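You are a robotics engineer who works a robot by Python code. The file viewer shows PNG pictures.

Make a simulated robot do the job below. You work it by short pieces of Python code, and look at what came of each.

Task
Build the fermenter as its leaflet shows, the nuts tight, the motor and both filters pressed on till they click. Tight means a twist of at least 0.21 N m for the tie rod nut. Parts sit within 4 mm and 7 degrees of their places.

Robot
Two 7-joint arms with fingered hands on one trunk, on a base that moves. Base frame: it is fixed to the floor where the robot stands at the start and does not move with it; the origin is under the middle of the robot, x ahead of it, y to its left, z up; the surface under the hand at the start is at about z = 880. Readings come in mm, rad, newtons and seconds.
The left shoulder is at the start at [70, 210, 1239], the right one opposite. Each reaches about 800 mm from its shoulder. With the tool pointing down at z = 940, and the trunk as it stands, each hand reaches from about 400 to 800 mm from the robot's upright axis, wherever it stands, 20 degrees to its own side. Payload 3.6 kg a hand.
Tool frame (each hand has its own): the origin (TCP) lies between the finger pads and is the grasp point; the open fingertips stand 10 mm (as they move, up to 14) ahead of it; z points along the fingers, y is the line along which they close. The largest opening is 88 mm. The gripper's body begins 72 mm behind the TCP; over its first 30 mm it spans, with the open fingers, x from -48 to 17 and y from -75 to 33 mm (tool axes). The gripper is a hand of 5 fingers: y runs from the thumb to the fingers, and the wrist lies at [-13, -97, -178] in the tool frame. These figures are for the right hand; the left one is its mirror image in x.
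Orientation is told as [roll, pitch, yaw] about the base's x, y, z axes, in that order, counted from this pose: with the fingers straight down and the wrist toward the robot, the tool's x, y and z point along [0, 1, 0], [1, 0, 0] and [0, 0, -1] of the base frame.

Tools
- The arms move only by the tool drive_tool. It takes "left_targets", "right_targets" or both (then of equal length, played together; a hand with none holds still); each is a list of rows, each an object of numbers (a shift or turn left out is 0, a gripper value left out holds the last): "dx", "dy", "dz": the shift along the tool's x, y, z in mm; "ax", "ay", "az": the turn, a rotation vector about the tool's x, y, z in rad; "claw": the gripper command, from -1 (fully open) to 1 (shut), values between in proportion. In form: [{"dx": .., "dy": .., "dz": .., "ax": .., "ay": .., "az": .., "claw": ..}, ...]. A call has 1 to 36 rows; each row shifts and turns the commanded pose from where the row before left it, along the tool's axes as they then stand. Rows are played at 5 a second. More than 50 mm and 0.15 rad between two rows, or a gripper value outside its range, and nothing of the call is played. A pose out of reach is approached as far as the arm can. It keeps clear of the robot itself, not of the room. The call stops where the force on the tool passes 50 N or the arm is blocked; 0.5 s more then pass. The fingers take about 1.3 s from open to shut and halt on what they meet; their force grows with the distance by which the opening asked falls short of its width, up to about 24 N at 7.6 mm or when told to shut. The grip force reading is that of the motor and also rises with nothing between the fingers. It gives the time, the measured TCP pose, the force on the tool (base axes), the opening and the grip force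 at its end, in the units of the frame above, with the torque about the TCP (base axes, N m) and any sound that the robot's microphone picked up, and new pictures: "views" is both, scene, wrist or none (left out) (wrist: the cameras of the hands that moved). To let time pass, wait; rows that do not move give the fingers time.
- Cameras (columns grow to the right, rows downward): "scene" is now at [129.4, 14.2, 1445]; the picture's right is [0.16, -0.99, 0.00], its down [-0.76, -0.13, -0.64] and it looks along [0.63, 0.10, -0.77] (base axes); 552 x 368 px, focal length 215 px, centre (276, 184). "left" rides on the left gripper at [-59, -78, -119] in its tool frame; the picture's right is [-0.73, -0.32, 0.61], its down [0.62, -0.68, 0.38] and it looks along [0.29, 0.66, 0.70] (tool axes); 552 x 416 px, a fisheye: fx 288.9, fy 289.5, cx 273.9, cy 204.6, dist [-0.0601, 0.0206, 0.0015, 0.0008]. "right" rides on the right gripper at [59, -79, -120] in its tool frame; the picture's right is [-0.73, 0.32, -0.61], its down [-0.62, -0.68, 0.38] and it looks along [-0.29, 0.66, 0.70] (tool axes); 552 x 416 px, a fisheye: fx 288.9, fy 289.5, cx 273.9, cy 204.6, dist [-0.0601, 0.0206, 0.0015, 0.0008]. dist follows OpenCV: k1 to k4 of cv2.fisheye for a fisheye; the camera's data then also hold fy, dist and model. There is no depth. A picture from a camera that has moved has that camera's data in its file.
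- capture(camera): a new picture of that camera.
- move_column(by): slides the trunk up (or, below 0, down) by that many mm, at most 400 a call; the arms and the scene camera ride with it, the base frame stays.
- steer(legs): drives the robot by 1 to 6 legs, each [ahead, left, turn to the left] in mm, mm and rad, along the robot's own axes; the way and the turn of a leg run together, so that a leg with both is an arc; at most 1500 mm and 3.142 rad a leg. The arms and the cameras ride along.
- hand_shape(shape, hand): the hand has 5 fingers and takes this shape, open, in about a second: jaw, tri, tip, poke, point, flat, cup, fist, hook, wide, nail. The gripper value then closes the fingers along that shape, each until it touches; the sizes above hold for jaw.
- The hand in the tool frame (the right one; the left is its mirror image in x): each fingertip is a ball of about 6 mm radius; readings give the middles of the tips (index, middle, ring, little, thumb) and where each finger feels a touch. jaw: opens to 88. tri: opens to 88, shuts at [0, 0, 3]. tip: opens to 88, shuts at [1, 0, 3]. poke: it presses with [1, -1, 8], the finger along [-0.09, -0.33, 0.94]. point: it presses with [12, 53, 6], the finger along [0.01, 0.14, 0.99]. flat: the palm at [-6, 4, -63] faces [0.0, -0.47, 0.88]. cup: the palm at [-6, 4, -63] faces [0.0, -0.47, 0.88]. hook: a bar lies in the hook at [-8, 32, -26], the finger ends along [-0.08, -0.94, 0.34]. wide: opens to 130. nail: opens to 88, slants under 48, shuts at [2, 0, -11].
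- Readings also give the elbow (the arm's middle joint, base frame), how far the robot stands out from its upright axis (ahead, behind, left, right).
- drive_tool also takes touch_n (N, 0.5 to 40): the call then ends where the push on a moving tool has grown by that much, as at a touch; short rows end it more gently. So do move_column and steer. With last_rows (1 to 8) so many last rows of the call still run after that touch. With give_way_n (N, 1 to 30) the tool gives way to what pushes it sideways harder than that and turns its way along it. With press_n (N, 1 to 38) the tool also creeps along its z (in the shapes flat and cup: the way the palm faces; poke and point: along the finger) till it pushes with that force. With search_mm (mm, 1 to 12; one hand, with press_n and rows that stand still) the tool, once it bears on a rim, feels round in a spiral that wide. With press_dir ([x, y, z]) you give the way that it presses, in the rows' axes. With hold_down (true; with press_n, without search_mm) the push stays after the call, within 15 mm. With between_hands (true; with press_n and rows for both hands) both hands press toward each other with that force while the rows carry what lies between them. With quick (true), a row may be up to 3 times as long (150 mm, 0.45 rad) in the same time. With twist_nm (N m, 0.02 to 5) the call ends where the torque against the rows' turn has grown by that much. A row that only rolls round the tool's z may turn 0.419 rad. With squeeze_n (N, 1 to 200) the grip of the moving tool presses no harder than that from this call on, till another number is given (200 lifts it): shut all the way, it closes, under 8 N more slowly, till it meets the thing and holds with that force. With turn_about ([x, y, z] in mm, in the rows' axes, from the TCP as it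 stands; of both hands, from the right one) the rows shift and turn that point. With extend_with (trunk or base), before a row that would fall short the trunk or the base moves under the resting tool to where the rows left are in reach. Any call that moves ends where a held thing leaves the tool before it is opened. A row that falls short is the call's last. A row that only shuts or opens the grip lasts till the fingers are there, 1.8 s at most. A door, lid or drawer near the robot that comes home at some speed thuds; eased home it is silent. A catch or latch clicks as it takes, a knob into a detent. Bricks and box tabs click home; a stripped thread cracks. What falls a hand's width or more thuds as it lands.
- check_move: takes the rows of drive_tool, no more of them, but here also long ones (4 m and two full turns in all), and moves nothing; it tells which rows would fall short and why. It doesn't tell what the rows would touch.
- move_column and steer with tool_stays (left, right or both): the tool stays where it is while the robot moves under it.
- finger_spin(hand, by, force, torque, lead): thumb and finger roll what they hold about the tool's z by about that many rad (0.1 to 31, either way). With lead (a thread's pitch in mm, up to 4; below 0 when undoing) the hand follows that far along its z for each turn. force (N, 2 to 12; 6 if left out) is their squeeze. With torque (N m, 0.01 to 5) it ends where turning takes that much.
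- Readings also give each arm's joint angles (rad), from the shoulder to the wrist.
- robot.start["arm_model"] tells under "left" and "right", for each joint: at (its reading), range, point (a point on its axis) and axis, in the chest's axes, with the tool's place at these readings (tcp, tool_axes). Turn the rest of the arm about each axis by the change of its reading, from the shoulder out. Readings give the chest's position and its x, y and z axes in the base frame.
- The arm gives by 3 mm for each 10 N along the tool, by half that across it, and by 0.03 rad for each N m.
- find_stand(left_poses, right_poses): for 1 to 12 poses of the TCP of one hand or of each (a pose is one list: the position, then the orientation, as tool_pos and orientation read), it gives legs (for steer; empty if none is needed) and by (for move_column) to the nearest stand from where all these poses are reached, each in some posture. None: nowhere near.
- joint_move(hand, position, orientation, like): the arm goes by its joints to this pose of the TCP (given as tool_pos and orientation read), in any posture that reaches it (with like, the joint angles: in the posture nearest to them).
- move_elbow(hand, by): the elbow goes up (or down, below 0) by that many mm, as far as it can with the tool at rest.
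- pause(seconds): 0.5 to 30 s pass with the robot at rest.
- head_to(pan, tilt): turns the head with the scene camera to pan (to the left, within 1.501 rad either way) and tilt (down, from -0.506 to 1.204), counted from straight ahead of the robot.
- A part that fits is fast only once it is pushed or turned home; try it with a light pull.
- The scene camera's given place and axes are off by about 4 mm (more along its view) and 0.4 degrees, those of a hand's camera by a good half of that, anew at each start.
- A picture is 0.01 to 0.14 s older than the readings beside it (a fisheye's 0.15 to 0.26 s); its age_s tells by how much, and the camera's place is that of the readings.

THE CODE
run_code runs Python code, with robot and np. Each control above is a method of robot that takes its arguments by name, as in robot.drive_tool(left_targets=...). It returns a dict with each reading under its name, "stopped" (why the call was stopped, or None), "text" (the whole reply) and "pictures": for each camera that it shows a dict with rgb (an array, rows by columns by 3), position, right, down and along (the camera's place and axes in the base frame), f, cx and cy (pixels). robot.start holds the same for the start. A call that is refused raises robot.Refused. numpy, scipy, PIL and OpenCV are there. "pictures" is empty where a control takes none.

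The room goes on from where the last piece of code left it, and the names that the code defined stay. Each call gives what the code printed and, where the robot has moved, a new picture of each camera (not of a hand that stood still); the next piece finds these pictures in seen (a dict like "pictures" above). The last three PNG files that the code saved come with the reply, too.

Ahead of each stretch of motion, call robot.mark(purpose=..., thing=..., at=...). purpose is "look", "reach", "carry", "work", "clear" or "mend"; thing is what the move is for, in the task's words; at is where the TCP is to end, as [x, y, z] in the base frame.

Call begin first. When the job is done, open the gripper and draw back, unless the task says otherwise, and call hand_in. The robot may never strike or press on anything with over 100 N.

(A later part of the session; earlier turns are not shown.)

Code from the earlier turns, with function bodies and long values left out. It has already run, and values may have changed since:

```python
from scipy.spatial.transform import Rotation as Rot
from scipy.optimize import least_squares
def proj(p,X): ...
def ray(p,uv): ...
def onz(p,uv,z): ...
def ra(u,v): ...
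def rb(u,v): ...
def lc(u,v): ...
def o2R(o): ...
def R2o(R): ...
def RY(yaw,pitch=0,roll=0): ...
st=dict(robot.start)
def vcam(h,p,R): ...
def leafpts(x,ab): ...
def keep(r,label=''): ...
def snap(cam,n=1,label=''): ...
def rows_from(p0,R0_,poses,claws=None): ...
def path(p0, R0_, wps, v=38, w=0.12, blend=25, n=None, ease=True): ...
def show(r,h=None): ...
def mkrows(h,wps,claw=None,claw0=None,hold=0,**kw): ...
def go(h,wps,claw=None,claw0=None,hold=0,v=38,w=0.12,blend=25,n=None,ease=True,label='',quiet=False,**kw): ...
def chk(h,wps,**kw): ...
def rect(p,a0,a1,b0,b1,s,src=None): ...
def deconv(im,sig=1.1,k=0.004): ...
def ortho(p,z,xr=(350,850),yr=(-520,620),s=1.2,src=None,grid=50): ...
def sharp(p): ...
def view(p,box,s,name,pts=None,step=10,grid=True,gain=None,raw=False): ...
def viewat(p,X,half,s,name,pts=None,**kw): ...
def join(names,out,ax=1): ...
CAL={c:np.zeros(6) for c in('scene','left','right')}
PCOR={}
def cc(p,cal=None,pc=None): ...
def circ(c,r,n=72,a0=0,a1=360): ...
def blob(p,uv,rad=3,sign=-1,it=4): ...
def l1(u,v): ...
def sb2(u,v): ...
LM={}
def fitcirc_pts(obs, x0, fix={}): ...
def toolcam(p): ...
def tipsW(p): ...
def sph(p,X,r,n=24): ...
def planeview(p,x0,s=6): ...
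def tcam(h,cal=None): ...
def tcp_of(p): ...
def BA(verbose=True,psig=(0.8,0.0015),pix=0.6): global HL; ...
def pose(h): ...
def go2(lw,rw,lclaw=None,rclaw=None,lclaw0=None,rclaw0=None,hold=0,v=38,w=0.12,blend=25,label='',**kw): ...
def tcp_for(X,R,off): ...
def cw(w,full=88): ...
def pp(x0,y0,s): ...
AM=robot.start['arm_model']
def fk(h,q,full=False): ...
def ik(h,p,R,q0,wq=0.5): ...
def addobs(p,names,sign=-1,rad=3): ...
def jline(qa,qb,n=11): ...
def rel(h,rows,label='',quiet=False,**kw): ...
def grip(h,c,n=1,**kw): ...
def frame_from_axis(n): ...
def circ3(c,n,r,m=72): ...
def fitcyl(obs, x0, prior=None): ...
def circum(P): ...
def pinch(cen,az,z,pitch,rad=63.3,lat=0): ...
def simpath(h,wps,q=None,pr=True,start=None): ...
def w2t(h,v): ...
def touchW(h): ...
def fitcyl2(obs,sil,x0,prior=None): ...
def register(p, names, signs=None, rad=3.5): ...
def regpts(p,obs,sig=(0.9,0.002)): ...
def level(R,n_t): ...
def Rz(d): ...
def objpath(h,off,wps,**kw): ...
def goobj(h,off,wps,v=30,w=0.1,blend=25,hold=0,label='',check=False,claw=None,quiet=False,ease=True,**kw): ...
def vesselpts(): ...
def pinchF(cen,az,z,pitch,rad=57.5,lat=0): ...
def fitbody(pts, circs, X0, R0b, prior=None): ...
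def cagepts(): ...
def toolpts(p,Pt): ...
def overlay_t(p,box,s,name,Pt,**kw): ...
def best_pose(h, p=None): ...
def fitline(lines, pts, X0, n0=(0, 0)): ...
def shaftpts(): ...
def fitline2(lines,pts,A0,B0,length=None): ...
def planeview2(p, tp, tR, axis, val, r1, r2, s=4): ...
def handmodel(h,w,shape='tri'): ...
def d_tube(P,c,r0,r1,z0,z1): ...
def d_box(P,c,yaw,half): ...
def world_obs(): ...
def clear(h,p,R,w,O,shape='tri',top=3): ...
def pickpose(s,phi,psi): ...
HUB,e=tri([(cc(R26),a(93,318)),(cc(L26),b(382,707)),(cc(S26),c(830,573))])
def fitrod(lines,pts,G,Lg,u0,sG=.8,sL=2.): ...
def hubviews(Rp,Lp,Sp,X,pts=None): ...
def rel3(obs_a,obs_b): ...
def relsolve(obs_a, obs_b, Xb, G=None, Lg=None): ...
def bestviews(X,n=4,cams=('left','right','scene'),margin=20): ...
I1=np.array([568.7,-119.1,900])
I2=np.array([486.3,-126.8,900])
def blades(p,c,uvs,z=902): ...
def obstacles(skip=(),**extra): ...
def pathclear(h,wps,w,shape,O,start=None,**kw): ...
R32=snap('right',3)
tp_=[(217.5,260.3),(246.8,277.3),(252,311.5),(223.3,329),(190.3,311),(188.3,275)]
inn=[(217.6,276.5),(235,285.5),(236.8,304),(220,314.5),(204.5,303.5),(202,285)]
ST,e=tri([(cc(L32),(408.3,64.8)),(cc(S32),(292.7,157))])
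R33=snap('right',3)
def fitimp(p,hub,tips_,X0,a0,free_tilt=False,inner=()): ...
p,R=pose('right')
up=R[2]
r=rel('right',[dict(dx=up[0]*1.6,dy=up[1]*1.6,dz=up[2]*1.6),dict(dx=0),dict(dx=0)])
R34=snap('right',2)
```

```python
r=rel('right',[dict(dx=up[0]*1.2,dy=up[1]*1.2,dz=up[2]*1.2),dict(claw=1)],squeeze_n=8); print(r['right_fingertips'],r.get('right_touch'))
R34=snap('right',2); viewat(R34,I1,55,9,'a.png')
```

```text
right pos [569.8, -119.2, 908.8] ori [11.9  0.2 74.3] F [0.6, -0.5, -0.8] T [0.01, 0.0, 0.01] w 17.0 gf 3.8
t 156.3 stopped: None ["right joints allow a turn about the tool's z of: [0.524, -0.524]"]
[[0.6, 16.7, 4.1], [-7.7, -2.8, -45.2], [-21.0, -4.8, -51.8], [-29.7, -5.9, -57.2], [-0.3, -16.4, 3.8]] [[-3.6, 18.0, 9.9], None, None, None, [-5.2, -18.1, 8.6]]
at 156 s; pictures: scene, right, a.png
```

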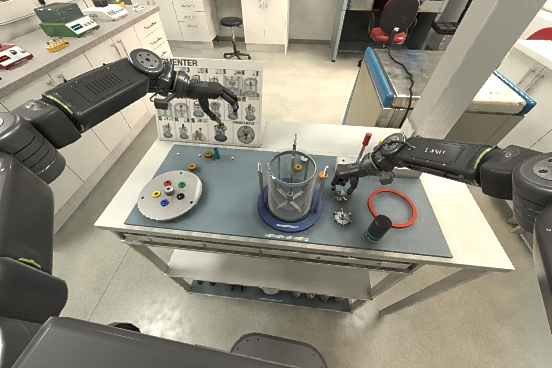

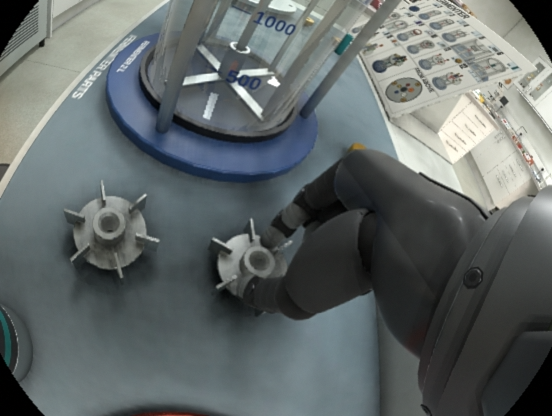

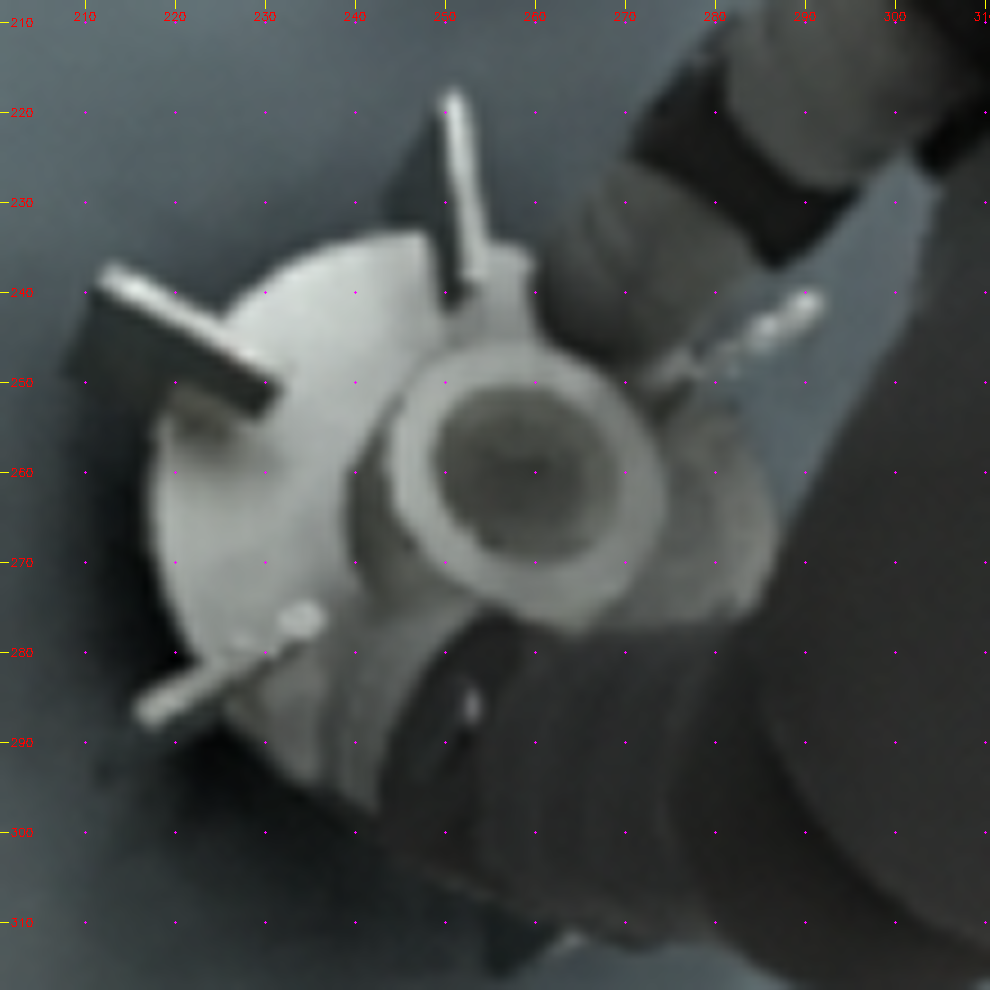

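```python
p,R=pose('right')
r=go('right',[(p+[0,0,25],R)],v=8); print(r['right_fingertips'],r.get('right_touch'))
R35=snap('right',2); view(R35,(196,205,306,315),9,'a.png')
```

```text
right pos [570.2, -119.3, 935.6] ori [11.9  0.2 74.3] F [0.6, -0.5, 0.4] T [0.0, 0.01, 0.02] w 17.8 gf 8.3
t 157.9 stopped: None ["right joints allow a turn about the tool's z of: [0.524, -0.524]"]
[[0.6, 16.7, 4.1], [-6.7, -1.7, -48.5], [-20.9, -3.6, -53.8], [-31.9, -4.1, -58.0], [-0.3, -16.4, 3.8]] [[-4.9, 18.0, 9.3], None, None, None, [-5.2, -19.2, 9.6]]
at 158 s; pictures: scene, right, a.png
```

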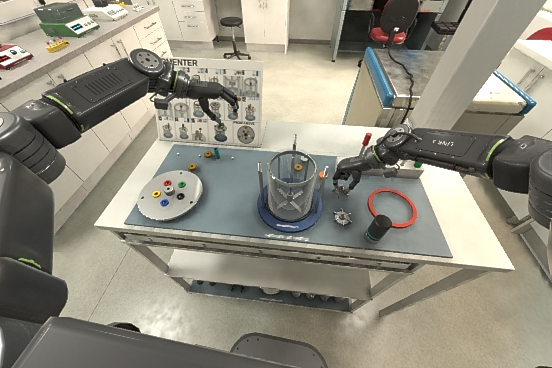

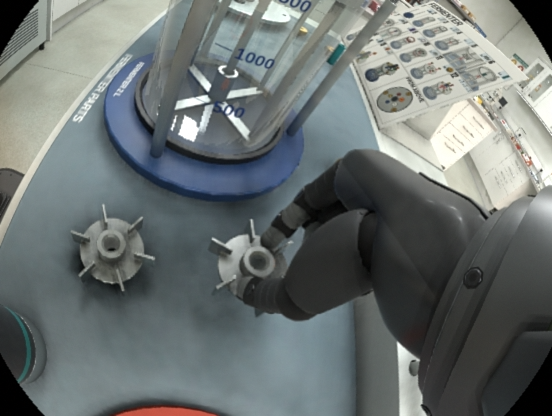

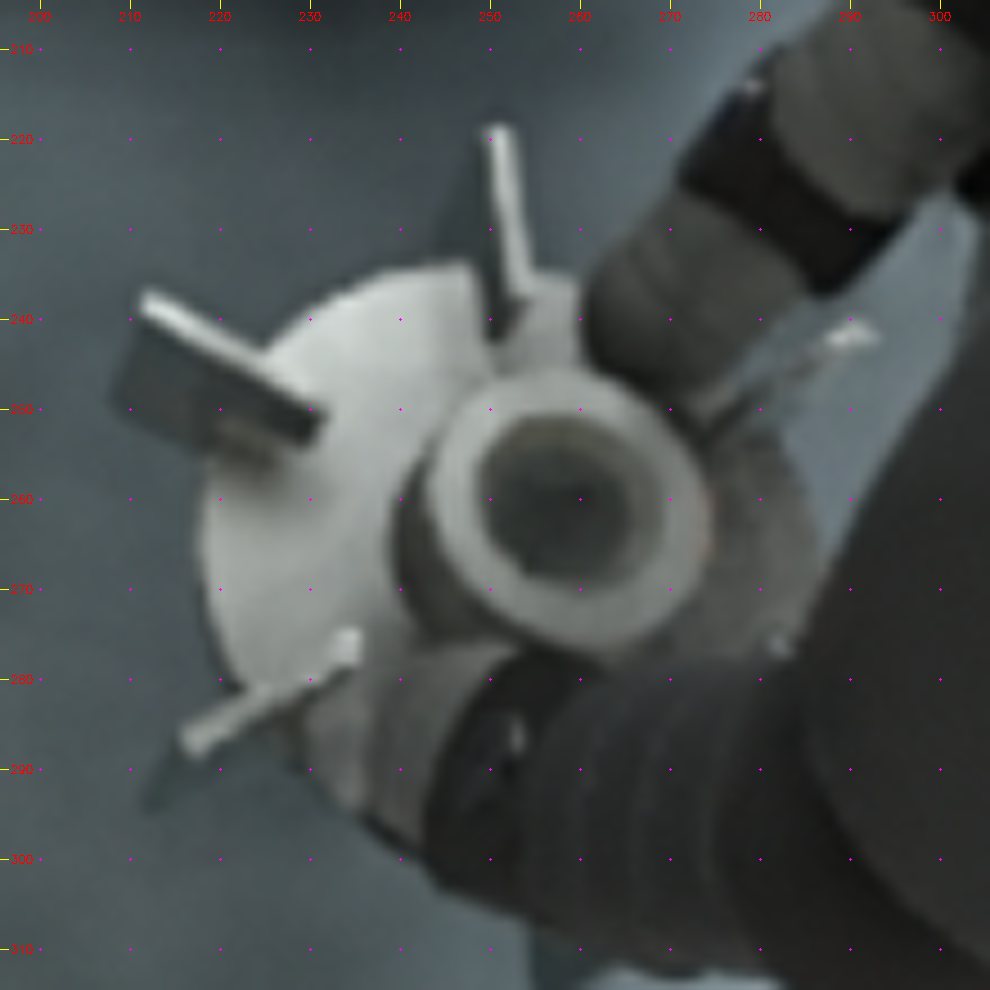

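```python
p,R=pose('right')
Xi,ni=fitimp(R35,(258.8,260.8),[(250.8,218.5),(292.5,240.5),(215.5,287.8),(211.3,237.5)],p+[0,0,-1],41,free_tilt=True,inner=[(253.3,237.5),(231.5,250.5),(235,275.5),(272.5,251)])
IM_t=R.T@(Xi-p); IN_t=R.T@ni; print(IM_t,IN_t,ni)
Rl_=level(R,IN_t); print(np.degrees(R2o(Rl_)))
# disc outline check
pts=np.vstack([circ3(Xi-ni*9.5,ni,21.4) if False else Xi-ni*9.5+(circ([0,0,0],21.4,36))@frame_from_axis(ni).T, Xi+circ([0,0,0],9,24)@frame_from_axis(ni).T]) if True else None
view(R35,(196,205,306,315),9,'a.png',pts)
```

```text
imp [ 568.5 -118.9  932.8] ang [44.8  1.  -3.1] res [-0.7 -0.  -0.4 -0.4 -1.7  0.5 -0.1  0.   0.3  0.3 -0.4  0.4  0.6 -0.9 -0.2  0.6  3.3 -0.4  0.1 -0.2]
[ 1.13 -0.07  3.06] [ 0.25 -0.04 -0.97] [-0.05 -0.02  1.  ]
[14.57  2.03 74.31]
at 158 s; pictures: a.png
```

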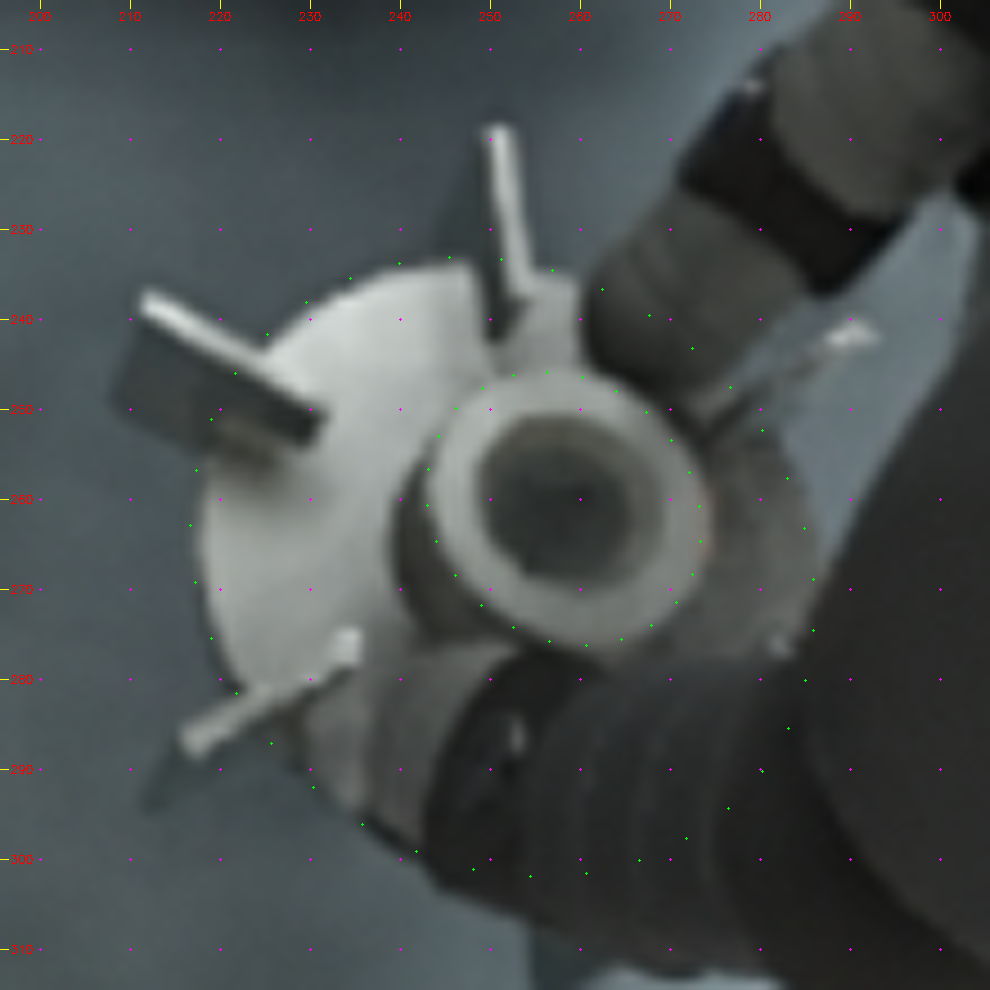

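```python
def circres(c,X,n,r,uvs):
    # pixel-scaled distance of rays from a circle
    out=[]
    for uv in uvs:
        d=ray(c,uv); t=((X-c['position'])@n)/(d@n); P=c['position']+t*d; out.append((np.linalg.norm(P-X)-r)*c['f']/t)
    return np.array(out)
def fitimp2(p,disc,hubo,tips_,X0,a0,tilt=True,par=None,hubi=()):
    c=cc(p)
    def f(x):
        Rb=Rot.from_rotvec([x[4],x[5],0]).as_matrix(); n=Rb[:,2]; X=x[:3]
        dz,bz,rd,rh=x[6:10]
        T=X+np.array([[28.6*np.cos(x[3]+k*np.pi/3),28.6*np.sin(x[3]+k*np.pi/3),-bz] for k in range(6)])@Rb.T; U=proj(c,T)
        out=[circres(c,X-n*dz,n,rd,disc),circres(c,X,n,rh,hubo)]
        for uv in tips_: out.append(U[np.linalg.norm(U-uv,axis=1).argmin()]-uv)
        out.append(x[4:6]*(1 if tilt else 1000)); out.append((x[6:10]-(par if par is not None else [9.5,3.5,21.4,9]))*(50 if par is not None else .2))
        return np.concatenate(out)
    r=least_squares(f,np.r_[X0,np.radians(a0),0,0,9.5,3.5,21.4,9]); x=r.x
    print('imp',x[:3].round(1),'ang',np.degrees(x[3:6]).round(1),'par',x[6:].round(2),'rms',r.fun.std().round(2)); return x[:3],Rot.from_rotvec([x[4],x[5],0]).as_matrix()[:,2],x[6:]
f33=pp(193,213,9); f35=pp(196,205,9)
m=lambda f,L:[f(*a) for a in L]
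_,_,IPAR=fitimp2(R33,m(f33,[(193,500),(200,420),(265,300),(330,250),(400,228),(455,224),(560,243),(650,290),(750,410),(778,480),(788,550),(225,640),(300,735),(345,775)]),m(f33,[(427,450),(445,385),(490,348),(530,340),(690,500),(675,565),(630,600),(570,607),(500,583),(450,530)]),[(247.8,222.5),(286,246.5),(212.5,290),(209.8,240.8)],[569,-120,907],44,tilt=False)
Xi,ni,_=fitimp2(R35,m(f35,[(200,545),(207,625),(235,685),(268,347),(330,293),(400,265),(460,261),(560,273),(805,480),(818,540),(785,435),(370,820),(315,775)]),m(f35,[(427,490),(440,430),(490,383),(550,369),(620,385),(680,435),(711,510),(700,590),(660,632),(600,648),(520,628),(460,580)]),[(250.8,218.5),(292.5,240.5),(215.5,287.8),(211.3,237.5)],Xi,44,par=IPAR)
IM_t=R.T@(Xi-p); IN_t=R.T@ni; print(IM_t,IN_t,ni)
Rl_=level(R,IN_t); print(np.degrees(R2o(Rl_)))
```

```text
imp [ 569.  -119.5  908.6] ang [43.9  0.   0. ] par [ 9.69  3.45 21.43  9.05] rms 0.22
imp [ 568.4 -119.3  934.2] ang [44.5  0.4 -5.2] par [ 9.69  3.45 21.42  9.05] rms 0.39
[ 1.39 -0.49  1.72] [ 0.29 -0.04 -0.96] [-0.09 -0.01  1.  ]
[16.7   2.06 74.35]
at 158 s; pictures: none, as the robot has not moved
```

```python
LM['shaft']=ST.copy()
Rl_=RY(74.35,2.0,16.5)
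IB_t=IM_t-IN_t*20.5
pf=tcp_for(ST+[0,0,7],Rl_,IB_t)
wps=[(np.array([562,-105,1120.]),Rl_),(pf+[8,-25,12],Rl_),(pf,Rl_)]
pathclear('right',wps,20,'tip',obstacles())
for zz in (1060,1045,1035):
    pz=pf+[0,0,zz-pf[2]]; print(zz,clear('right',pz,Rl_,20,obstacles(),'tip',4))
robot.mark(purpose='carry',thing='first impeller',at=pf.tolist())
r=go('right',wps,v=30,blend=35,hold=1)
R36=snap('right',3); L36=snap('left',3); S36=snap('scene',3)
p,R=pose('right'); pts=np.array([ST,p+R@IM_t,p+R@IB_t])
viewat(R36,p+R@IM_t,55,6,'a1.png',pts); viewat(L36,ST+[0,0,10],33,10,'a2.png',pts); viewat(S36,ST+[0,0,10],22,15,'a3.png',pts); join(['a1.png','a2.png','a3.png'],'a.png')
```

```text
shaft (24.4, 43, [517, 33, 1117], [0, -16, 2])
   rod right top (42.4, 34, [536, -24, 1126], [0, -16, 2])
   mat (45.6, 0, [570, -119, 940], [0, -16, 2])
   base (50.0, 0, [570, -119, 940], [5, 26, -6])
   rod far top (50.8, 43, [517, 33, 1117], [-36, 10, -42])
1060 [(5.1, 'shaft', [0, -16, 2]), (14.2, 'rod far top', [-37, 15, -58]), (20.6, 'glass', [-36, 10, -42]), (22.1, 'ring', [5, 28, -10])]
1045 [(4.4, 'rod far top', [-36, 20, -70]), (5.1, 'shaft', [0, -16, 2]), (7.5, 'glass', [-36, 10, -42]), (8.3, 'ring', [-36, 10, -42])]
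1035 [(-0.1, 'ring', [-36, 10, -42]), (2.1, 'glass', [-36, 11, -46]), (2.9, 'rod far top', [-36, 20, -70]), (5.1, 'shaft', [0, -16, 2])]
right pos [518.4, 34.4, 1115.8] ori [16.6  1.9 74.1] F [-0.3, 0.0, -0.4] T [-0.01, 0.01, -0.02] w 19.5 gf 7.0
t 161.3 stopped: None ["right joints allow a turn about the tool's z of: [0.524, -0.524]"]
at 161 s; pictures: scene, right, a.png
```

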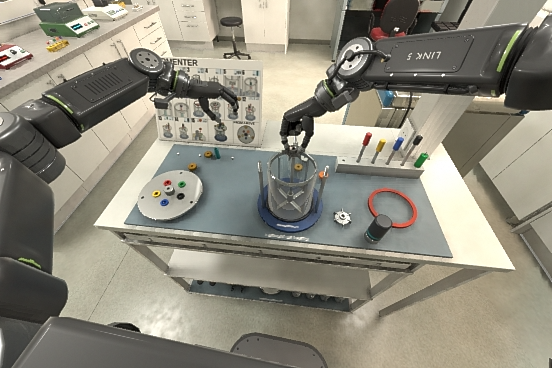

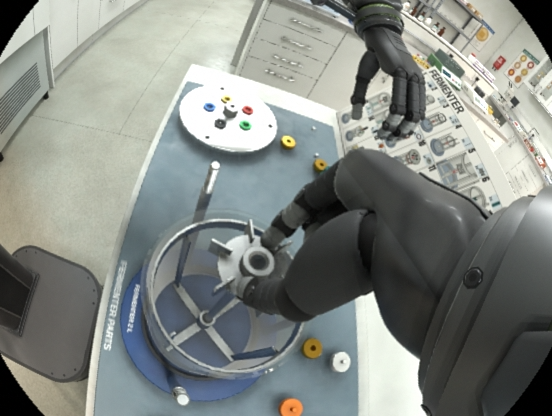

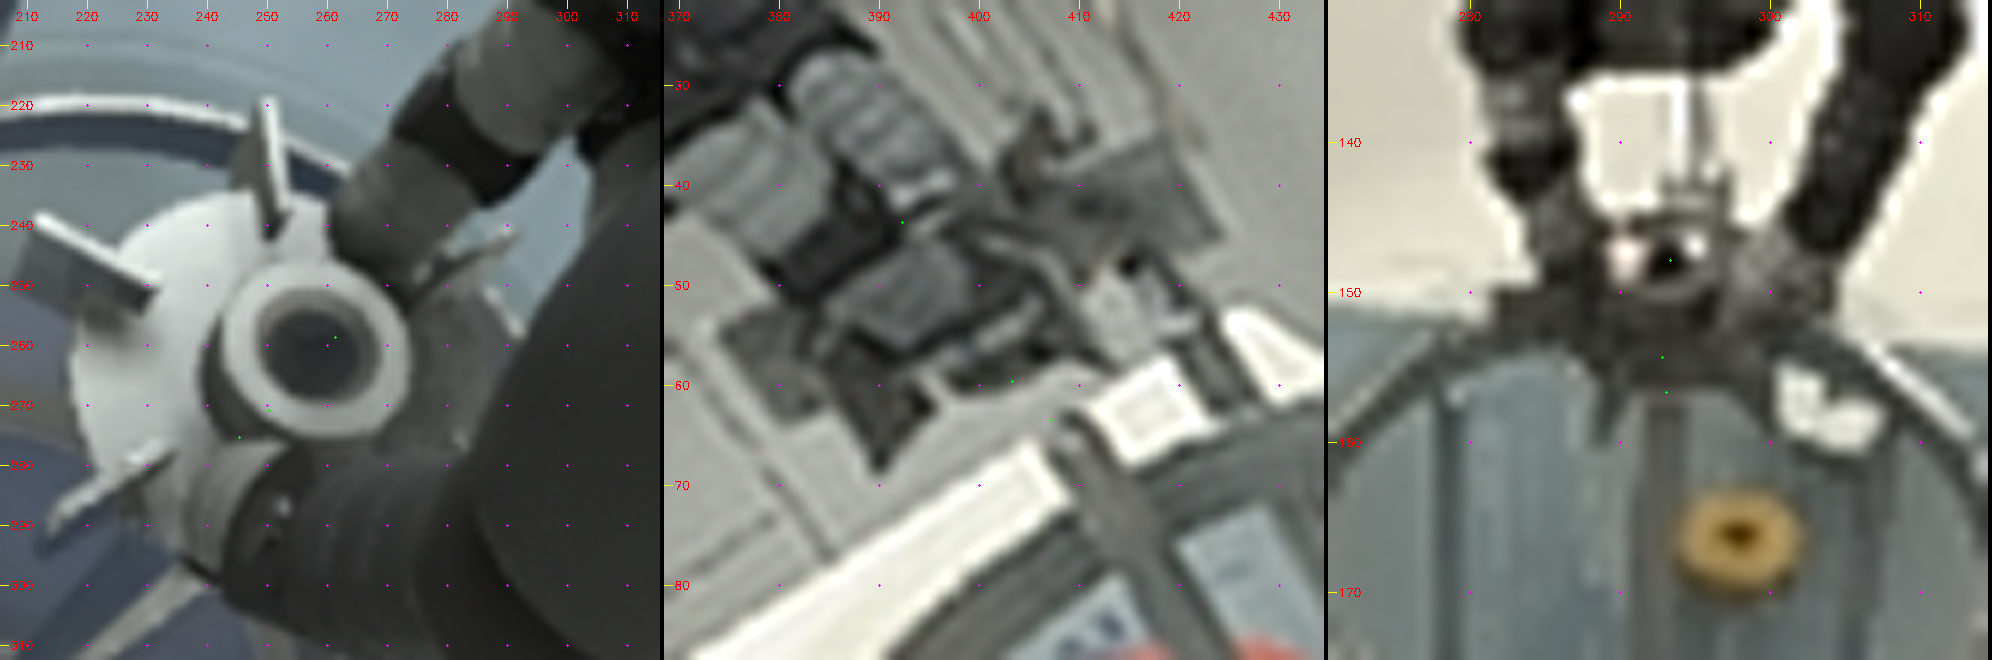

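```python
for q in (R32,R33,R35,R36):
    a,b=best_pose('right',q); print(q['tp'],a.round(1),np.degrees(Rot.from_matrix(q['tR'].T@b).as_rotvec()).round(2), tcp_of(q)[0].round(1))
print(pose('right')[0], CAL)
```

```text
[ 569.4 -120.2  980.9] [ 569.7 -121.9  982.7] [ 0.02 -0.01 -0.05] [ 569.7 -121.9  982.7]
[ 570.8 -118.2  915.9] [ 570.3 -120.   917.3] [ 0.06  0.   -0.11] [ 570.3 -120.   917.3]
[ 570.2 -119.3  935.6] [ 569.8 -120.4  937.2] [-0.14  0.03  0.02] [ 569.8 -120.4  937.2]
[ 518.4   34.4 1115.8] [ 517.3   32.5 1116.3] [ 0.02  0.   -0.12] [ 517.3   32.5 1116.3]
[ 518.4   34.4 1115.8] {'scene': array([ 3.14, -0.53, -3.44, -0.01, -0.  , -0.  ]), 'left': array([-1.43,  0.77, -9.7 ,  0.  ,  0.01, -0.  ]), 'right': array([ 0.45, -1.27, -1.16,  0.  ,  0.  , -0.  ])}
at 161 s; pictures: none, as the robot has not moved
```

```python
register(R36,['nut1','white','orange','nut3','nut2','plate hub'],rad=3)
pts=np.array([LM[k] for k in ['rod left top','rod right top','rod left sh','rod right sh','hub','shaft','nut1']])
view(R36,(135,150,325,416),5,'a1.png',pts); view(R36,(196,205,306,315),9,'a2.png'); join(['a1.png','a2.png'],'a.png')
viewat(L36,ST+[0,0,10],25,20,'b.png',None)
```

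```text
reg right [ 1.39 -0.32  0.82] [ 0.    0.03 -0.23] res [-0.7 -0.2  0.5 -0.5  0.7  0.  -0.1  0.2 -0.1  0.2  0.   0.1]
at 161 s; pictures: a.png, b.png
```

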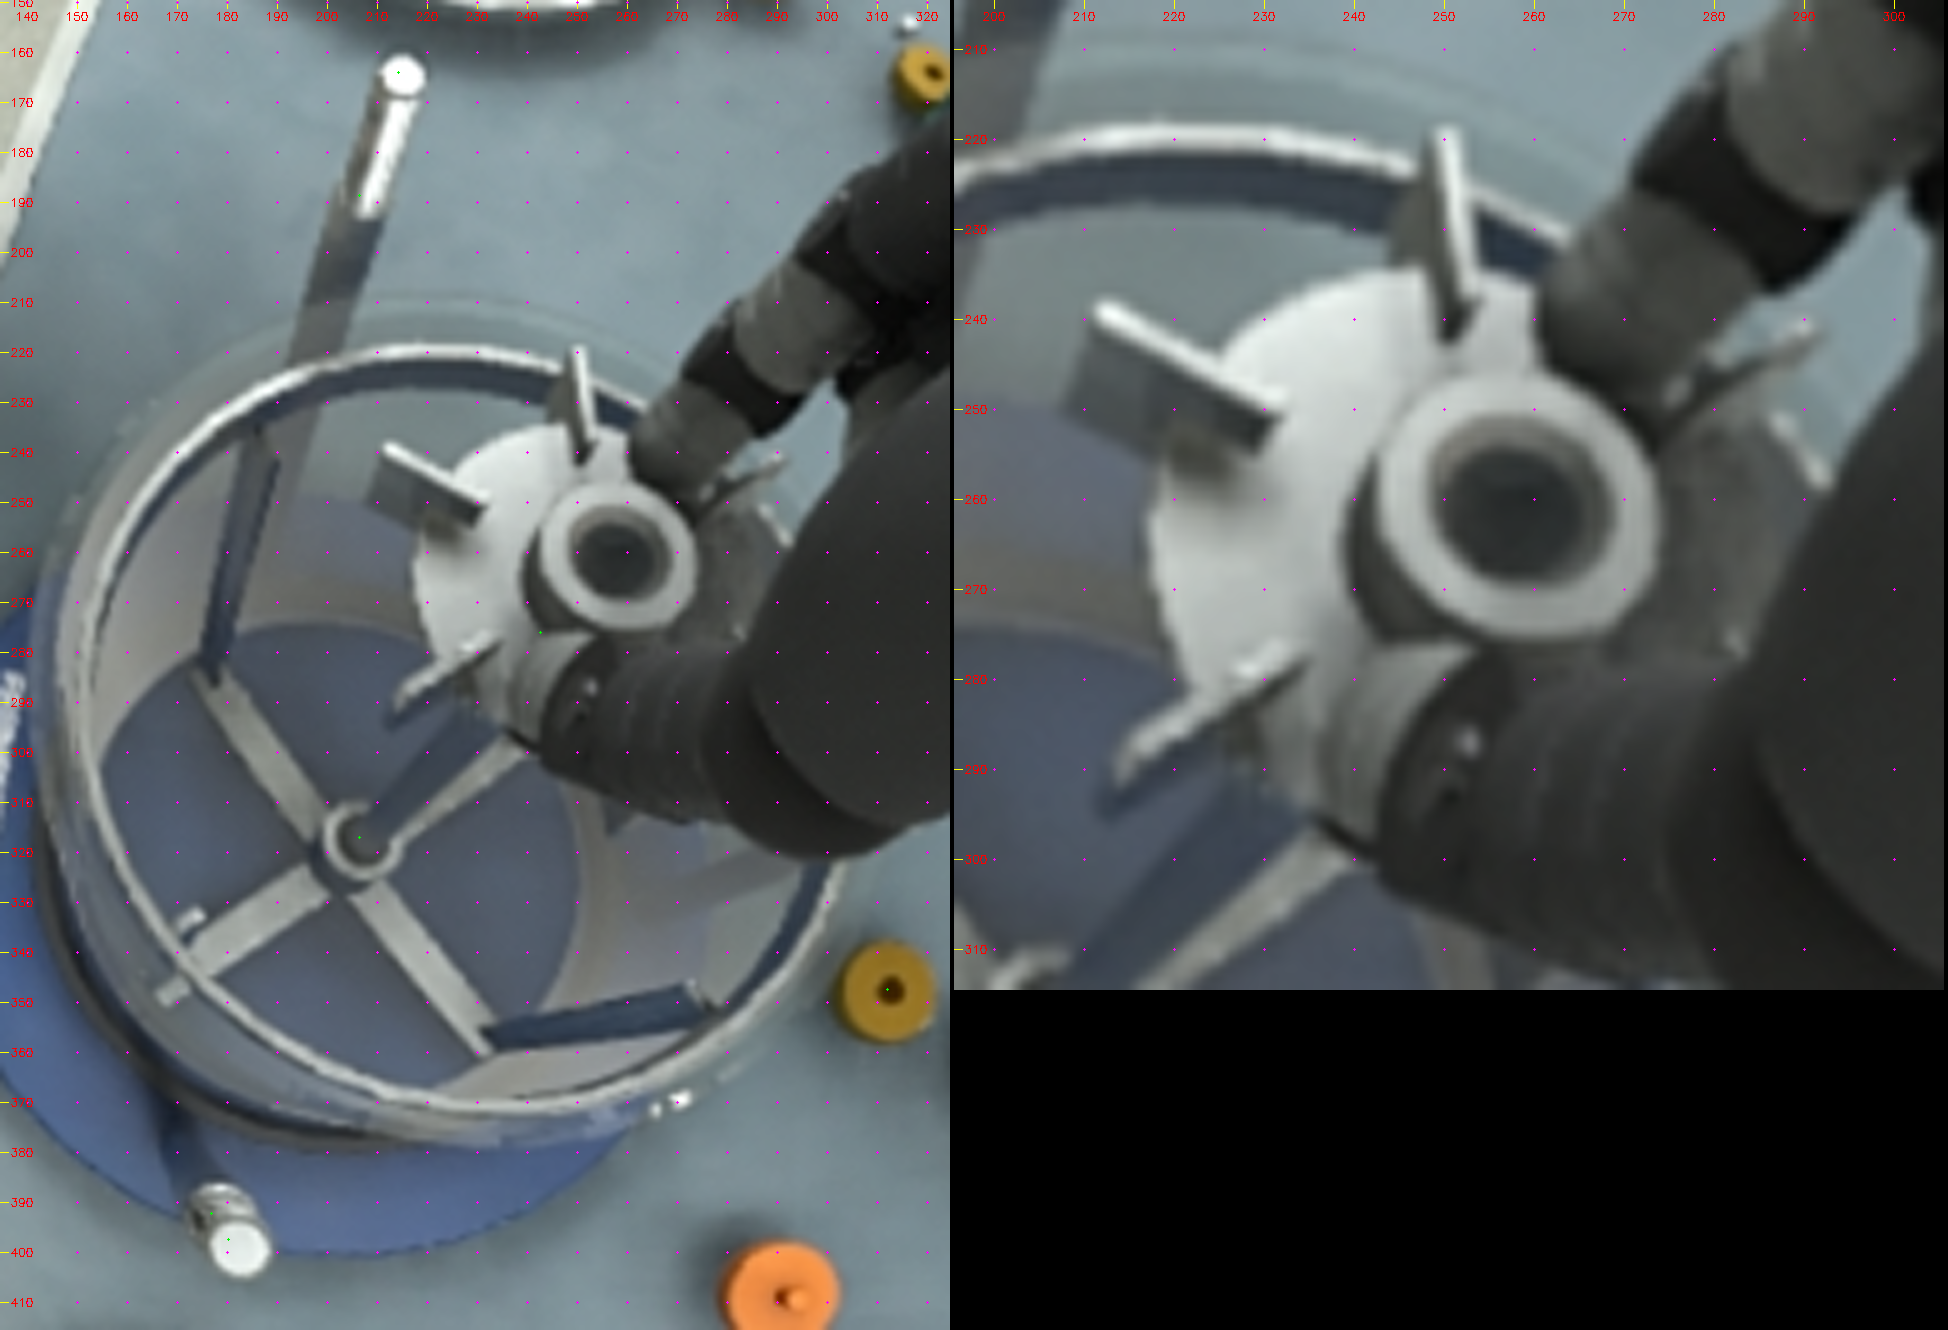

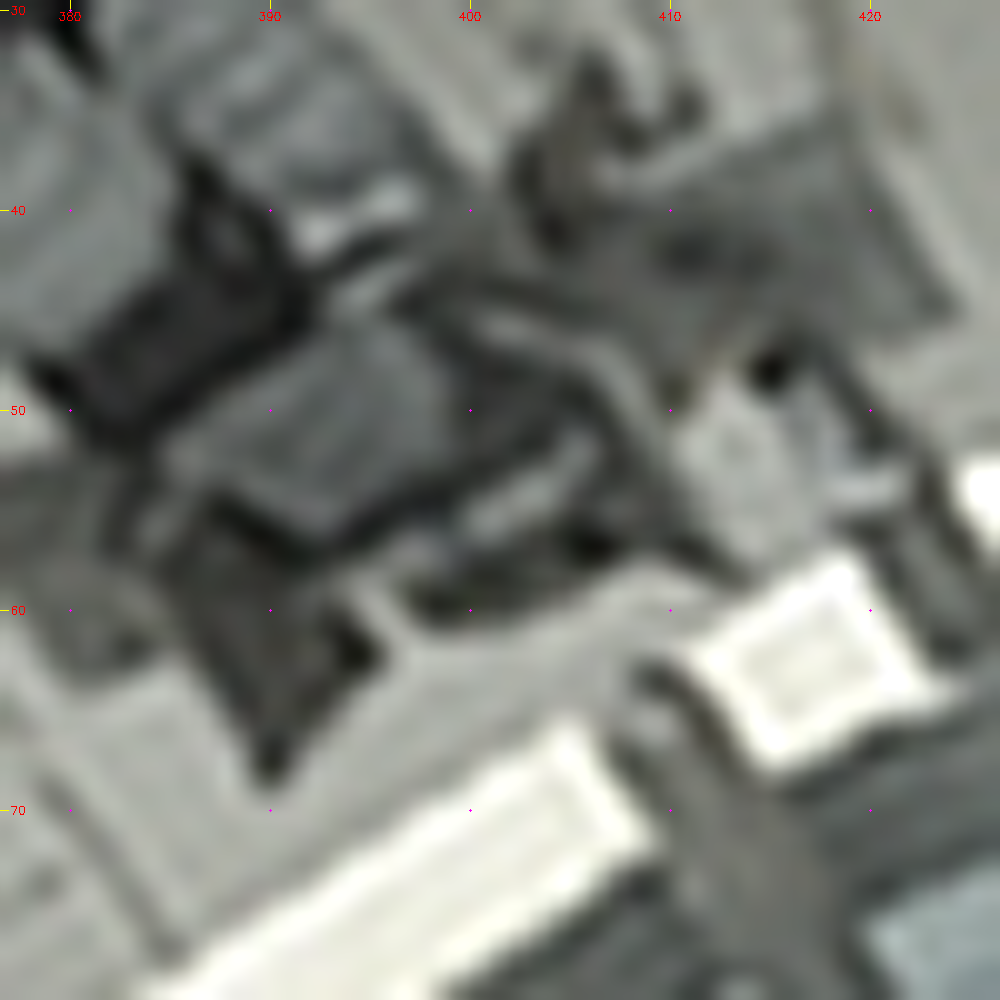

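```python
def reg2(p,names,extra=(),rad=3):
    PCOR.pop(p['id'],None)
    obs=[(LM[k],blob(p,proj(cc(p),LM[k])[0],rad,1 if k.startswith('dot') else -1)) for k in names]+[(LM[k] if isinstance(k,str) else k,uv) for k,uv in extra]
    regpts(p,obs,sig=(1.2,0.003))
reg2(R36,['nut1','nut3','nut2','plate hub'],[('rod left top',(215,164.8)),('rod right top',(182.5,399.3)),('hub',(207.2,317.7)),('orange',(294,409.3))])
g=lambda u,v:f35(u-954,v)
Xi,ni,_=fitimp2(R36,m(g,[(1150,540),(1158,620),(1178,675),(1225,345),(1290,293),(1360,270),(1410,265),(1510,275)]),m(g,[(1376,490),(1390,430),(1440,382),(1500,367),(1570,383),(1630,435),(1661,510),(1650,580),(1610,622),(1550,641),(1470,622),(1410,575)]),[(250.3,218.5),(291.5,241),(214,289),(211.3,238.2)],p+R@IM_t,44,par=IPAR)
B=Xi-ni*20.5; print('bottom',B,'shaft',ST,'n',ni)
cl=cc(L36); print('L36 proj bottom',proj(cl,B),proj(cl,ST))
print('shaft line in R36',proj(cc(R36),np.array([HUB+(ST-HUB)*t for t in (0.3,0.5,0.7)])))
cs=cc(S36); print('S36',proj(cs,Xi),proj(cs,ST))
```

```text
reg right [ 0.38 -0.82  1.35] [-0.04  0.07  0.01] res [ 0.4 -0.1 -0.   0.1  0.1  0.1 -0.1  0.2  0.  -0.2 -0.  -0.1  0.3  0.1 -1.1 -0.1]
imp [ 515.8   34.6 1113.7] ang [44.3 -1.4 -1.2] par [ 9.69  3.45 21.43  9.05] rms 0.33
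bottom [ 516.25   34.14 1093.17] shaft [ 515.31   33.29 1087.95] n [-0.02  0.02  1.  ]
L36 proj bottom [[404.03  60.16]] [[407.23  63.54]]
shaft line in R36 [[214.65 310.  ]
 [220.74 303.25]
 [228.37 294.74]]
S36 [[293.19 148.31]] [[293.03 156.64]]
at 161 s; pictures: none, as the robot has not moved
```

```python
p,R=pose('right')
d=np.array([-1.1,-0.6,0]); axis_off=R.T@(Xi-p)
p1=p+d+[0,0,-3]; p2=p+d+[0,0,-22]
Rf=Rz(-16)@R; p3=(p+d+R@IM_t+[0.3,-0.2,-70])-Rf@IM_t
O=obstacles(); print(p3,clear('right',p3,Rf,20,O,'tip',4),clear('right',p3,Rf,32,O,'tip',4))
robot.mark(purpose='carry',thing='first impeller',at=p3.tolist())
r=go('right',[(p1,R),(p2,R),(p3,Rf)],v=5,blend=3,touch_n=3.5,ease=False)
R37=snap('right',2); L37=snap('left',2); S37=snap('scene',2)
view(R37,(196,205,306,315),7,'a1.png'); viewat(L37,ST+[0,0,-30],55,7,'a2.png'); join(['a1.png','a2.png'],'a.png')
```

```text
[ 517.53   33.08 1045.8 ] [(4.9, 'shaft', [0, -16, 2]), (7.9, 'glass', [-36, 10, -42]), (8.5, 'rod far top', [-36, 20, -70]), (8.9, 'ring', [-36, 10, -42])] [(6.2, 'shaft', [-7, -1, -33]), (7.9, 'glass', [-36, 10, -42]), (8.0, 'baffle49', [5, 33, -10]), (8.5, 'rod far top', [-36, 20, -70])]
right pos [516.9, 32.5, 1045.3] ori [16.4  2.  57.9] F [-0.1, -0.5, -1.0] T [-0.01, -0.01, -0.02] w 18.1 gf 3.5
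t 164.9 stopped: None ["right joints allow a turn about the tool's z of: [0.349, -1.047]"]
at 165 s; pictures: scene, right, a.png
```

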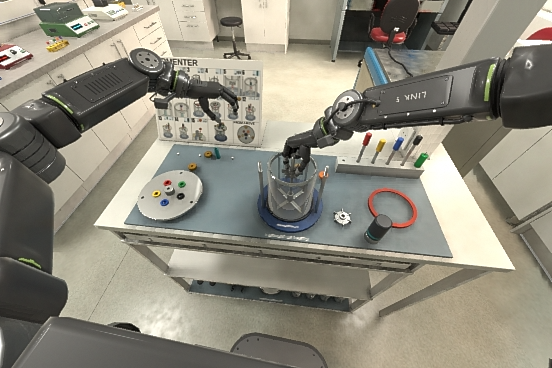

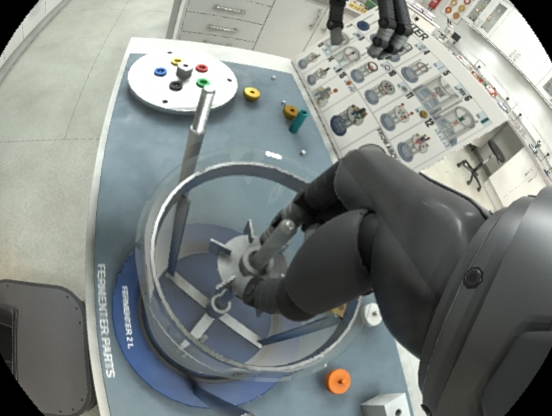

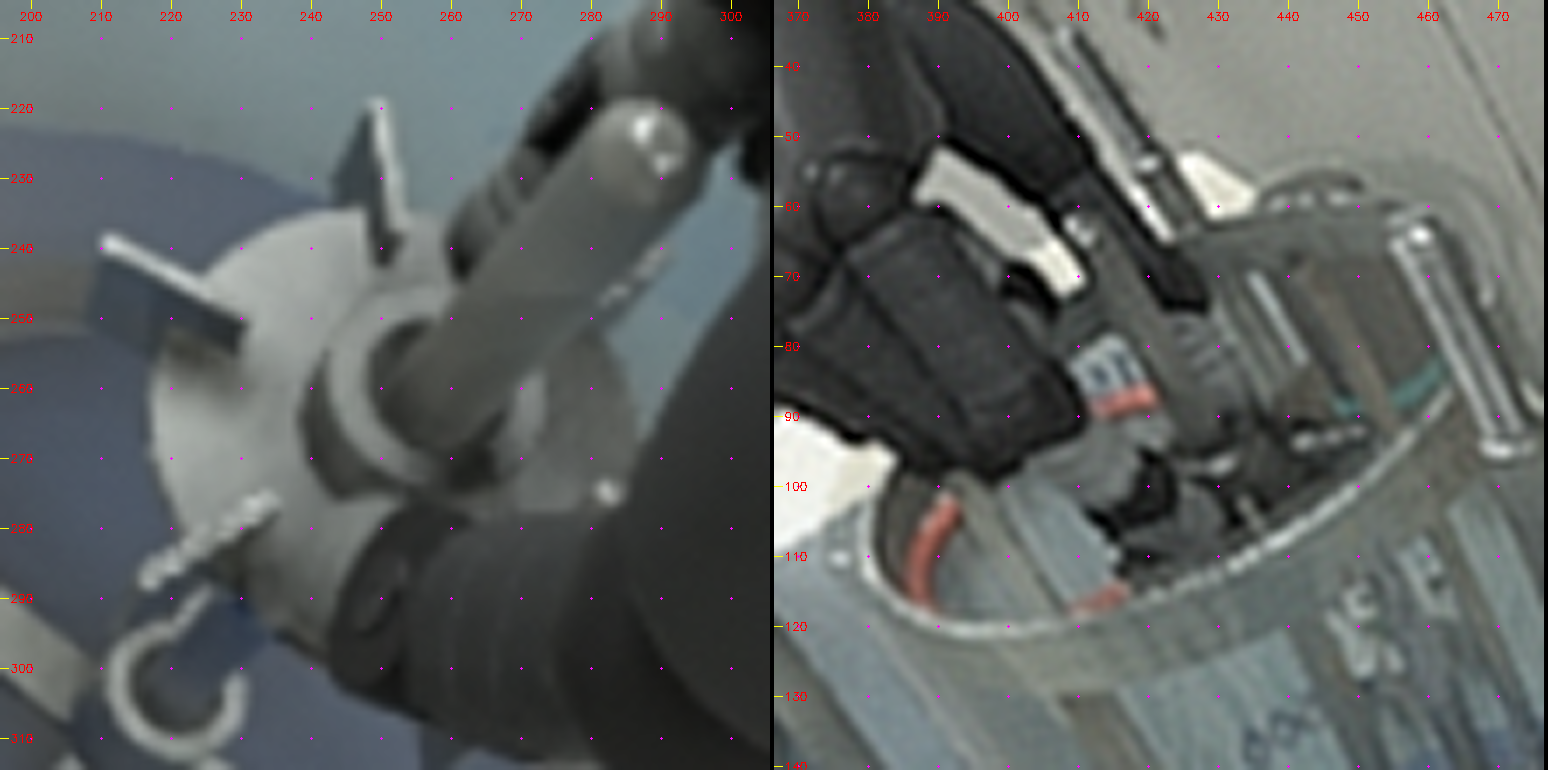

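```python
p,R=pose('right'); O=obstacles()
Ri2=RY(33,0,14); gi2=tcp_for([486.0,-127.5,904],Ri2,[0.3,0,3.5])
rw=[(p+[0,0,75],R),(np.array([515,-75,1128.]),RY(45,0,14)),(gi2+[0,-5,110],Ri2),(gi2+[0,0,16],Ri2)]
pathclear('right',rw,32,'tip',O,blend=20); simpath('right',rw)
Rt=RY(-40,0,-14); gt=tcp_for([676.7,322.2,924],Rt,[-0.3,0,3.5])
lw=[(gt+[0,0,70],Rt)]
pathclear('left',lw,60,'jaw',O); simpath('left',lw+[(gt,Rt)]); print(clear('left',gt,Rt,30,O,'tip',4))
simpath('left',[(gt,Rt),(np.array([560,150,1150.]),Rt),(np.array([515,33,1150.]),Rt),(np.array([515,33,1045.]),Rt)])
print(clear('left',np.array([516,32,1046.]),Rt,30,O,'tip',4))
print({k:(AM['left'][k] if isinstance(AM['left'],dict) else None) for k in []}); print(AM['left'].keys() if isinstance(AM['left'],dict) else type(AM['left']))
```

```text
shaft (5.8, 0, [517, 32, 1049], [-7, -1, -33])
   baffle49 (10.1, 0, [517, 32, 1049], [5, 32, -6])
   rod far top (10.9, 0, [517, 32, 1049], [-36, 20, -70])
   glass (11.2, 0, [517, 32, 1049], [-36, 10, -42])
   ring (15.9, 1, [517, 32, 1056], [5, 34, -14])
[ 517.   32. 1120.] [ 2.18  0.28 -2.31  1.53 -0.35  0.62  2.74] 0.0 0.0 elbow [ 329. -273. 1394.] cam [ 458.  -18. 1254.]
[ 515.  -75. 1128.] [ 2.39  0.52 -2.52  1.79 -0.41  0.46  2.81] 0.0 0.0 elbow [ 277. -346. 1422.] cam [ 439. -110. 1258.]
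[ 487. -133. 1017.] [ 2.17  0.76 -2.57  1.92 -0.8   0.26  3.  ] 7.9 0.105 elbow [ 278. -410. 1347.] cam [ 405. -152. 1148.]
[ 487. -128.  923.] [ 1.9   0.69 -2.57  1.83 -0.88  0.06  3.  ] 6.6 0.088 elbow [ 312. -393. 1295.] cam [ 405. -147. 1054.]
   teal (62.6, 19, [677, 323, 997], [9, 36, 1])
   nut2 (86.0, 19, [677, 323, 997], [0, -36, 2])
   nut3 (96.9, 19, [677, 323, 997], [0, -36, 2])
   mat (102.0, 19, [677, 323, 997], [23, 36, -2])
   lid (133.7, 12, [662, 294, 1033], [0, -36, 2])
[677. 323. 997.] [ 1.46  0.46 -1.69  0.19  2.4  -1.26 -1.03] 5.2 0.026 elbow [ 357.  320. 1202.] cam [ 599.  352. 1128.]
[677. 323. 927.] [ 1.33  0.45 -1.61  0.19  2.37 -1.14 -1.11] 11.4 0.056 elbow [ 352.  317. 1167.] cam [ 599.  352. 1058.]
[(8.0, 'teal', [0, -21, 2]), (19.2, 'nut2', [0, -21, 2]), (33.4, 'mat', [0, -21, 2]), (58.4, 'nut3', [-2, -28, -12])]
[677. 323. 927.] [ 1.34  0.45 -1.66  0.19  2.43 -1.14 -1.11] 11.4 0.056 elbow [ 352.  317. 1167.] cam [ 599.  352. 1058.]
[ 560.  150. 1150.] [ 1.97  0.85 -1.89  1.6   2.07 -0.91  0.  ] 0.0 0.0 elbow [ 281.  422. 1317.] cam [ 482.  179. 1280.]
[ 515.   33. 1150.] [ 2.06  0.65 -1.95  1.79  1.9  -0.74  0.44] 0.0 0.0 elbow [ 307.  374. 1351.] cam [ 437.   62. 1280.]
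[ 515.   33. 1045.] [ 1.92  0.62 -2.09  1.83  1.67 -0.53  0.55] 0.0 0.0 elbow [ 326.  368. 1313.] cam [ 437.   62. 1175.]
[(3.3, 'shaft', [7, -1, -33]), (8.6, 'baffle319', [-5, 31, -6]), (12.5, 'glass', [36, 10, -42]), (12.9, 'ring', [36, 10, -42])]
{}
dict_keys(['at', 'range', 'point', 'axis', 'slides', 'tcp', 'tool_axes'])
at 165 s; pictures: none, as the robot has not moved
```

```python
print(AM['right']['range']); print(AM['left']['range'])
for yaw in (-30,-20,-10,0,10,20):
    Rt=RY(yaw,0,-14); gt=tcp_for([676.7,322.2,924],Rt,[-0.3,0,3.5]); print(yaw,end=' '); q=simpath('left',[(gt+[0,0,70],Rt),(gt,Rt)],pr=False); q,e,ea=ik('left',gt,Rt,q); print(q.round(2),round(e,1),round(ea,3))
Ri2=RY(93,0,14); gi2=tcp_for([486.0,-127.5,904],Ri2,[0.3,0,3.5])
rw=[(p+[0,0,75],R),(np.array([520,-85,1130.]),RY(75,0,14)),(gi2+[3,-12,130],Ri2),(gi2+[0,0,16],Ri2)]
pathclear('right',rw,32,'tip',O,blend=20); simpath('right',rw); print(clear('right',gi2,Ri2,30,O,'tip',5))
```

```text
[[-1.15192, 2.96706], [-0.40143, 2.56563], [-2.56563, 2.56563], [0.03491, 2.51327], [-2.86234, 2.86234], [-1.41372, 1.41372], [-3.00197, 3.00197]]
[[-1.15192, 2.96706], [-0.40143, 2.56563], [-2.56563, 2.56563], [0.03491, 2.51327], [-2.86234, 2.86234], [-1.41372, 1.41372], [-3.00197, 3.00197]]
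-30 [ 1.33  0.45 -1.69  0.19  2.44 -1.07 -0.97] 1.8 0.009
-20 [ 1.4   0.65 -1.82  0.64  2.38 -0.78 -0.63] 0.0 0.0
-10 [ 1.47  0.72 -1.96  0.85  2.28 -0.58 -0.3 ] 0.0 0.0
0 [ 1.58  0.73 -2.16  0.99  2.13 -0.42  0.09] 0.0 0.0
10 [ 1.72  0.67 -2.45  1.1   1.97 -0.28  0.59] 0.0 0.0
20 [ 1.78  0.62 -2.57  1.17  1.52 -0.28  1.26] 0.0 0.0
   shaft (5.8, 0, [517, 32, 1049], [-7, -1, -33])
   baffle49 (10.1, 0, [517, 32, 1049], [5, 32, -6])
   rod far top (10.9, 0, [517, 32, 1049], [-36, 20, -70])
   glass (11.2, 0, [517, 32, 1049], [-36, 10, -42])
   ring (15.9, 1, [517, 32, 1056], [5, 33, -10])
[ 517.   32. 1120.] [ 2.18  0.28 -2.31  1.53 -0.35  0.62  2.74] 0.0 0.0 elbow [ 329. -273. 1394.] cam [ 458.  -18. 1254.]
[ 520.  -85. 1130.] [ 2.12  0.56 -2.24  1.48 -0.4   0.96  2.31] 0.0 0.0 elbow [ 313. -354. 1364.] cam [ 472. -153. 1260.]
[ 490. -139. 1037.] [ 1.93  0.66 -2.24  1.48 -0.47  1.08  1.93] 0.0 0.0 elbow [ 319. -379. 1310.] cam [ 466. -219. 1168.]
[ 487. -127.  923.] [ 1.68  0.58 -2.25  1.39 -0.5   0.92  1.8 ] 0.0 0.0 elbow [ 341. -359. 1248.] cam [ 463. -207. 1054.]
[(13.4, 'mat', [0, -21, 2]), (25.0, 'base', [5, 31, -6]), (27.8, 'rod right top', [6, 39, -29]), (38.9, 'motor', [5, -31, -43]), (52.0, 'glass', [6, 39, -29])]
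at 165 s; pictures: none, as the robot has not moved
```

```python
robot.mark(purpose='clear',thing='first impeller',at=(p+[0,0,75]).tolist())
r=rel('right',[dict(claw=cw(31))]); print(r['text'][-300:])
Rt=RY(-15,0,-14); gt=tcp_for([676.7,322.2,924],Rt,[-0.3,0,3.5])
robot.mark(purpose='reach',thing='teal spacer and second impeller',at=gi2.tolist())
rw[-1]=(gi2+[0,0,20],Ri2)
r=go2([(gt+[0,0,55],Rt)],rw,v=32,w=0.11,blend=20)
r=keep(robot.hand_shape(shape='tip',hand='left')); show(r,'left'); print(r['left_fingertips'])
R38=snap('right',3); L38=snap('left',3); S38=snap('scene',3)
viewat(R38,I2,55,8,'a1.png',np.array([LM['imp2']])); viewat(L38,LM['teal'],55,8,'a2.png',np.array([LM['teal']])); join(['a1.png','a2.png'],'a.png')
```

```text
right pos [517.0, 32.5, 1045.6] ori [16.4  2.  57.9] F [-0.1, 0.3, -1.0] T [0.0, 0.01, 0.01] w 29.8 gf 0.0
t 165.9 stopped: None ["right joints allow a turn about the tool's z of: [0.349, -1.047]"]
he tool's z of: [0.349, -1.047]
trunk travel left (down, up): [-775.0, 165.0]
robot x, y, heading: [0.5, -2.8, 0.004]
stands out: [682.0, 267.0, 490.0, 344.0]
chest position: [3.6, 1.9, 1237.6]
chest axes: [[1.0, 0.0, -0.0035], [0.0, 1.0, -0.001], [0.0035, 0.001, 1.0]]
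head pan, tilt: [0.164, 0.871]
left pos [678.4, 322.1, 982.4] ori [-13.9   0.1 -15.1] F [0.6, 0.2, 0.5] T [-0.03, 0.02, -0.01] w 40.3 gf 0.1
right pos [488.4, -128.1, 927.1] ori [14.  -0.1 92.8] F [0.4, -0.3, 0.0] T [-0.01, 0.02, 0.01] w 29.8 gf 0.1
t 170.0 stopped: None ["left joints allow a turn about the tool's z of: [0.349, -1.571]", "right joints allow a turn about the tool's z of: [0.698, -0.524]"]
left pos [678.4, 322.2, 982.4] ori [-13.9   0.1 -15.1] F [-0.1, -0.8, 0.1] T [0.01, -0.01, 0.02] w 83.8 gf 0.1
t 170.9 stopped: None []
[[0.0, 49.0, 2.8], [6.9, -3.1, -37.2], [20.1, -5.5, -45.5], [30.6, -6.0, -47.2], [-0.4, -50.0, 0.6]]
at 171 s; pictures: scene, right, left, a.png
```

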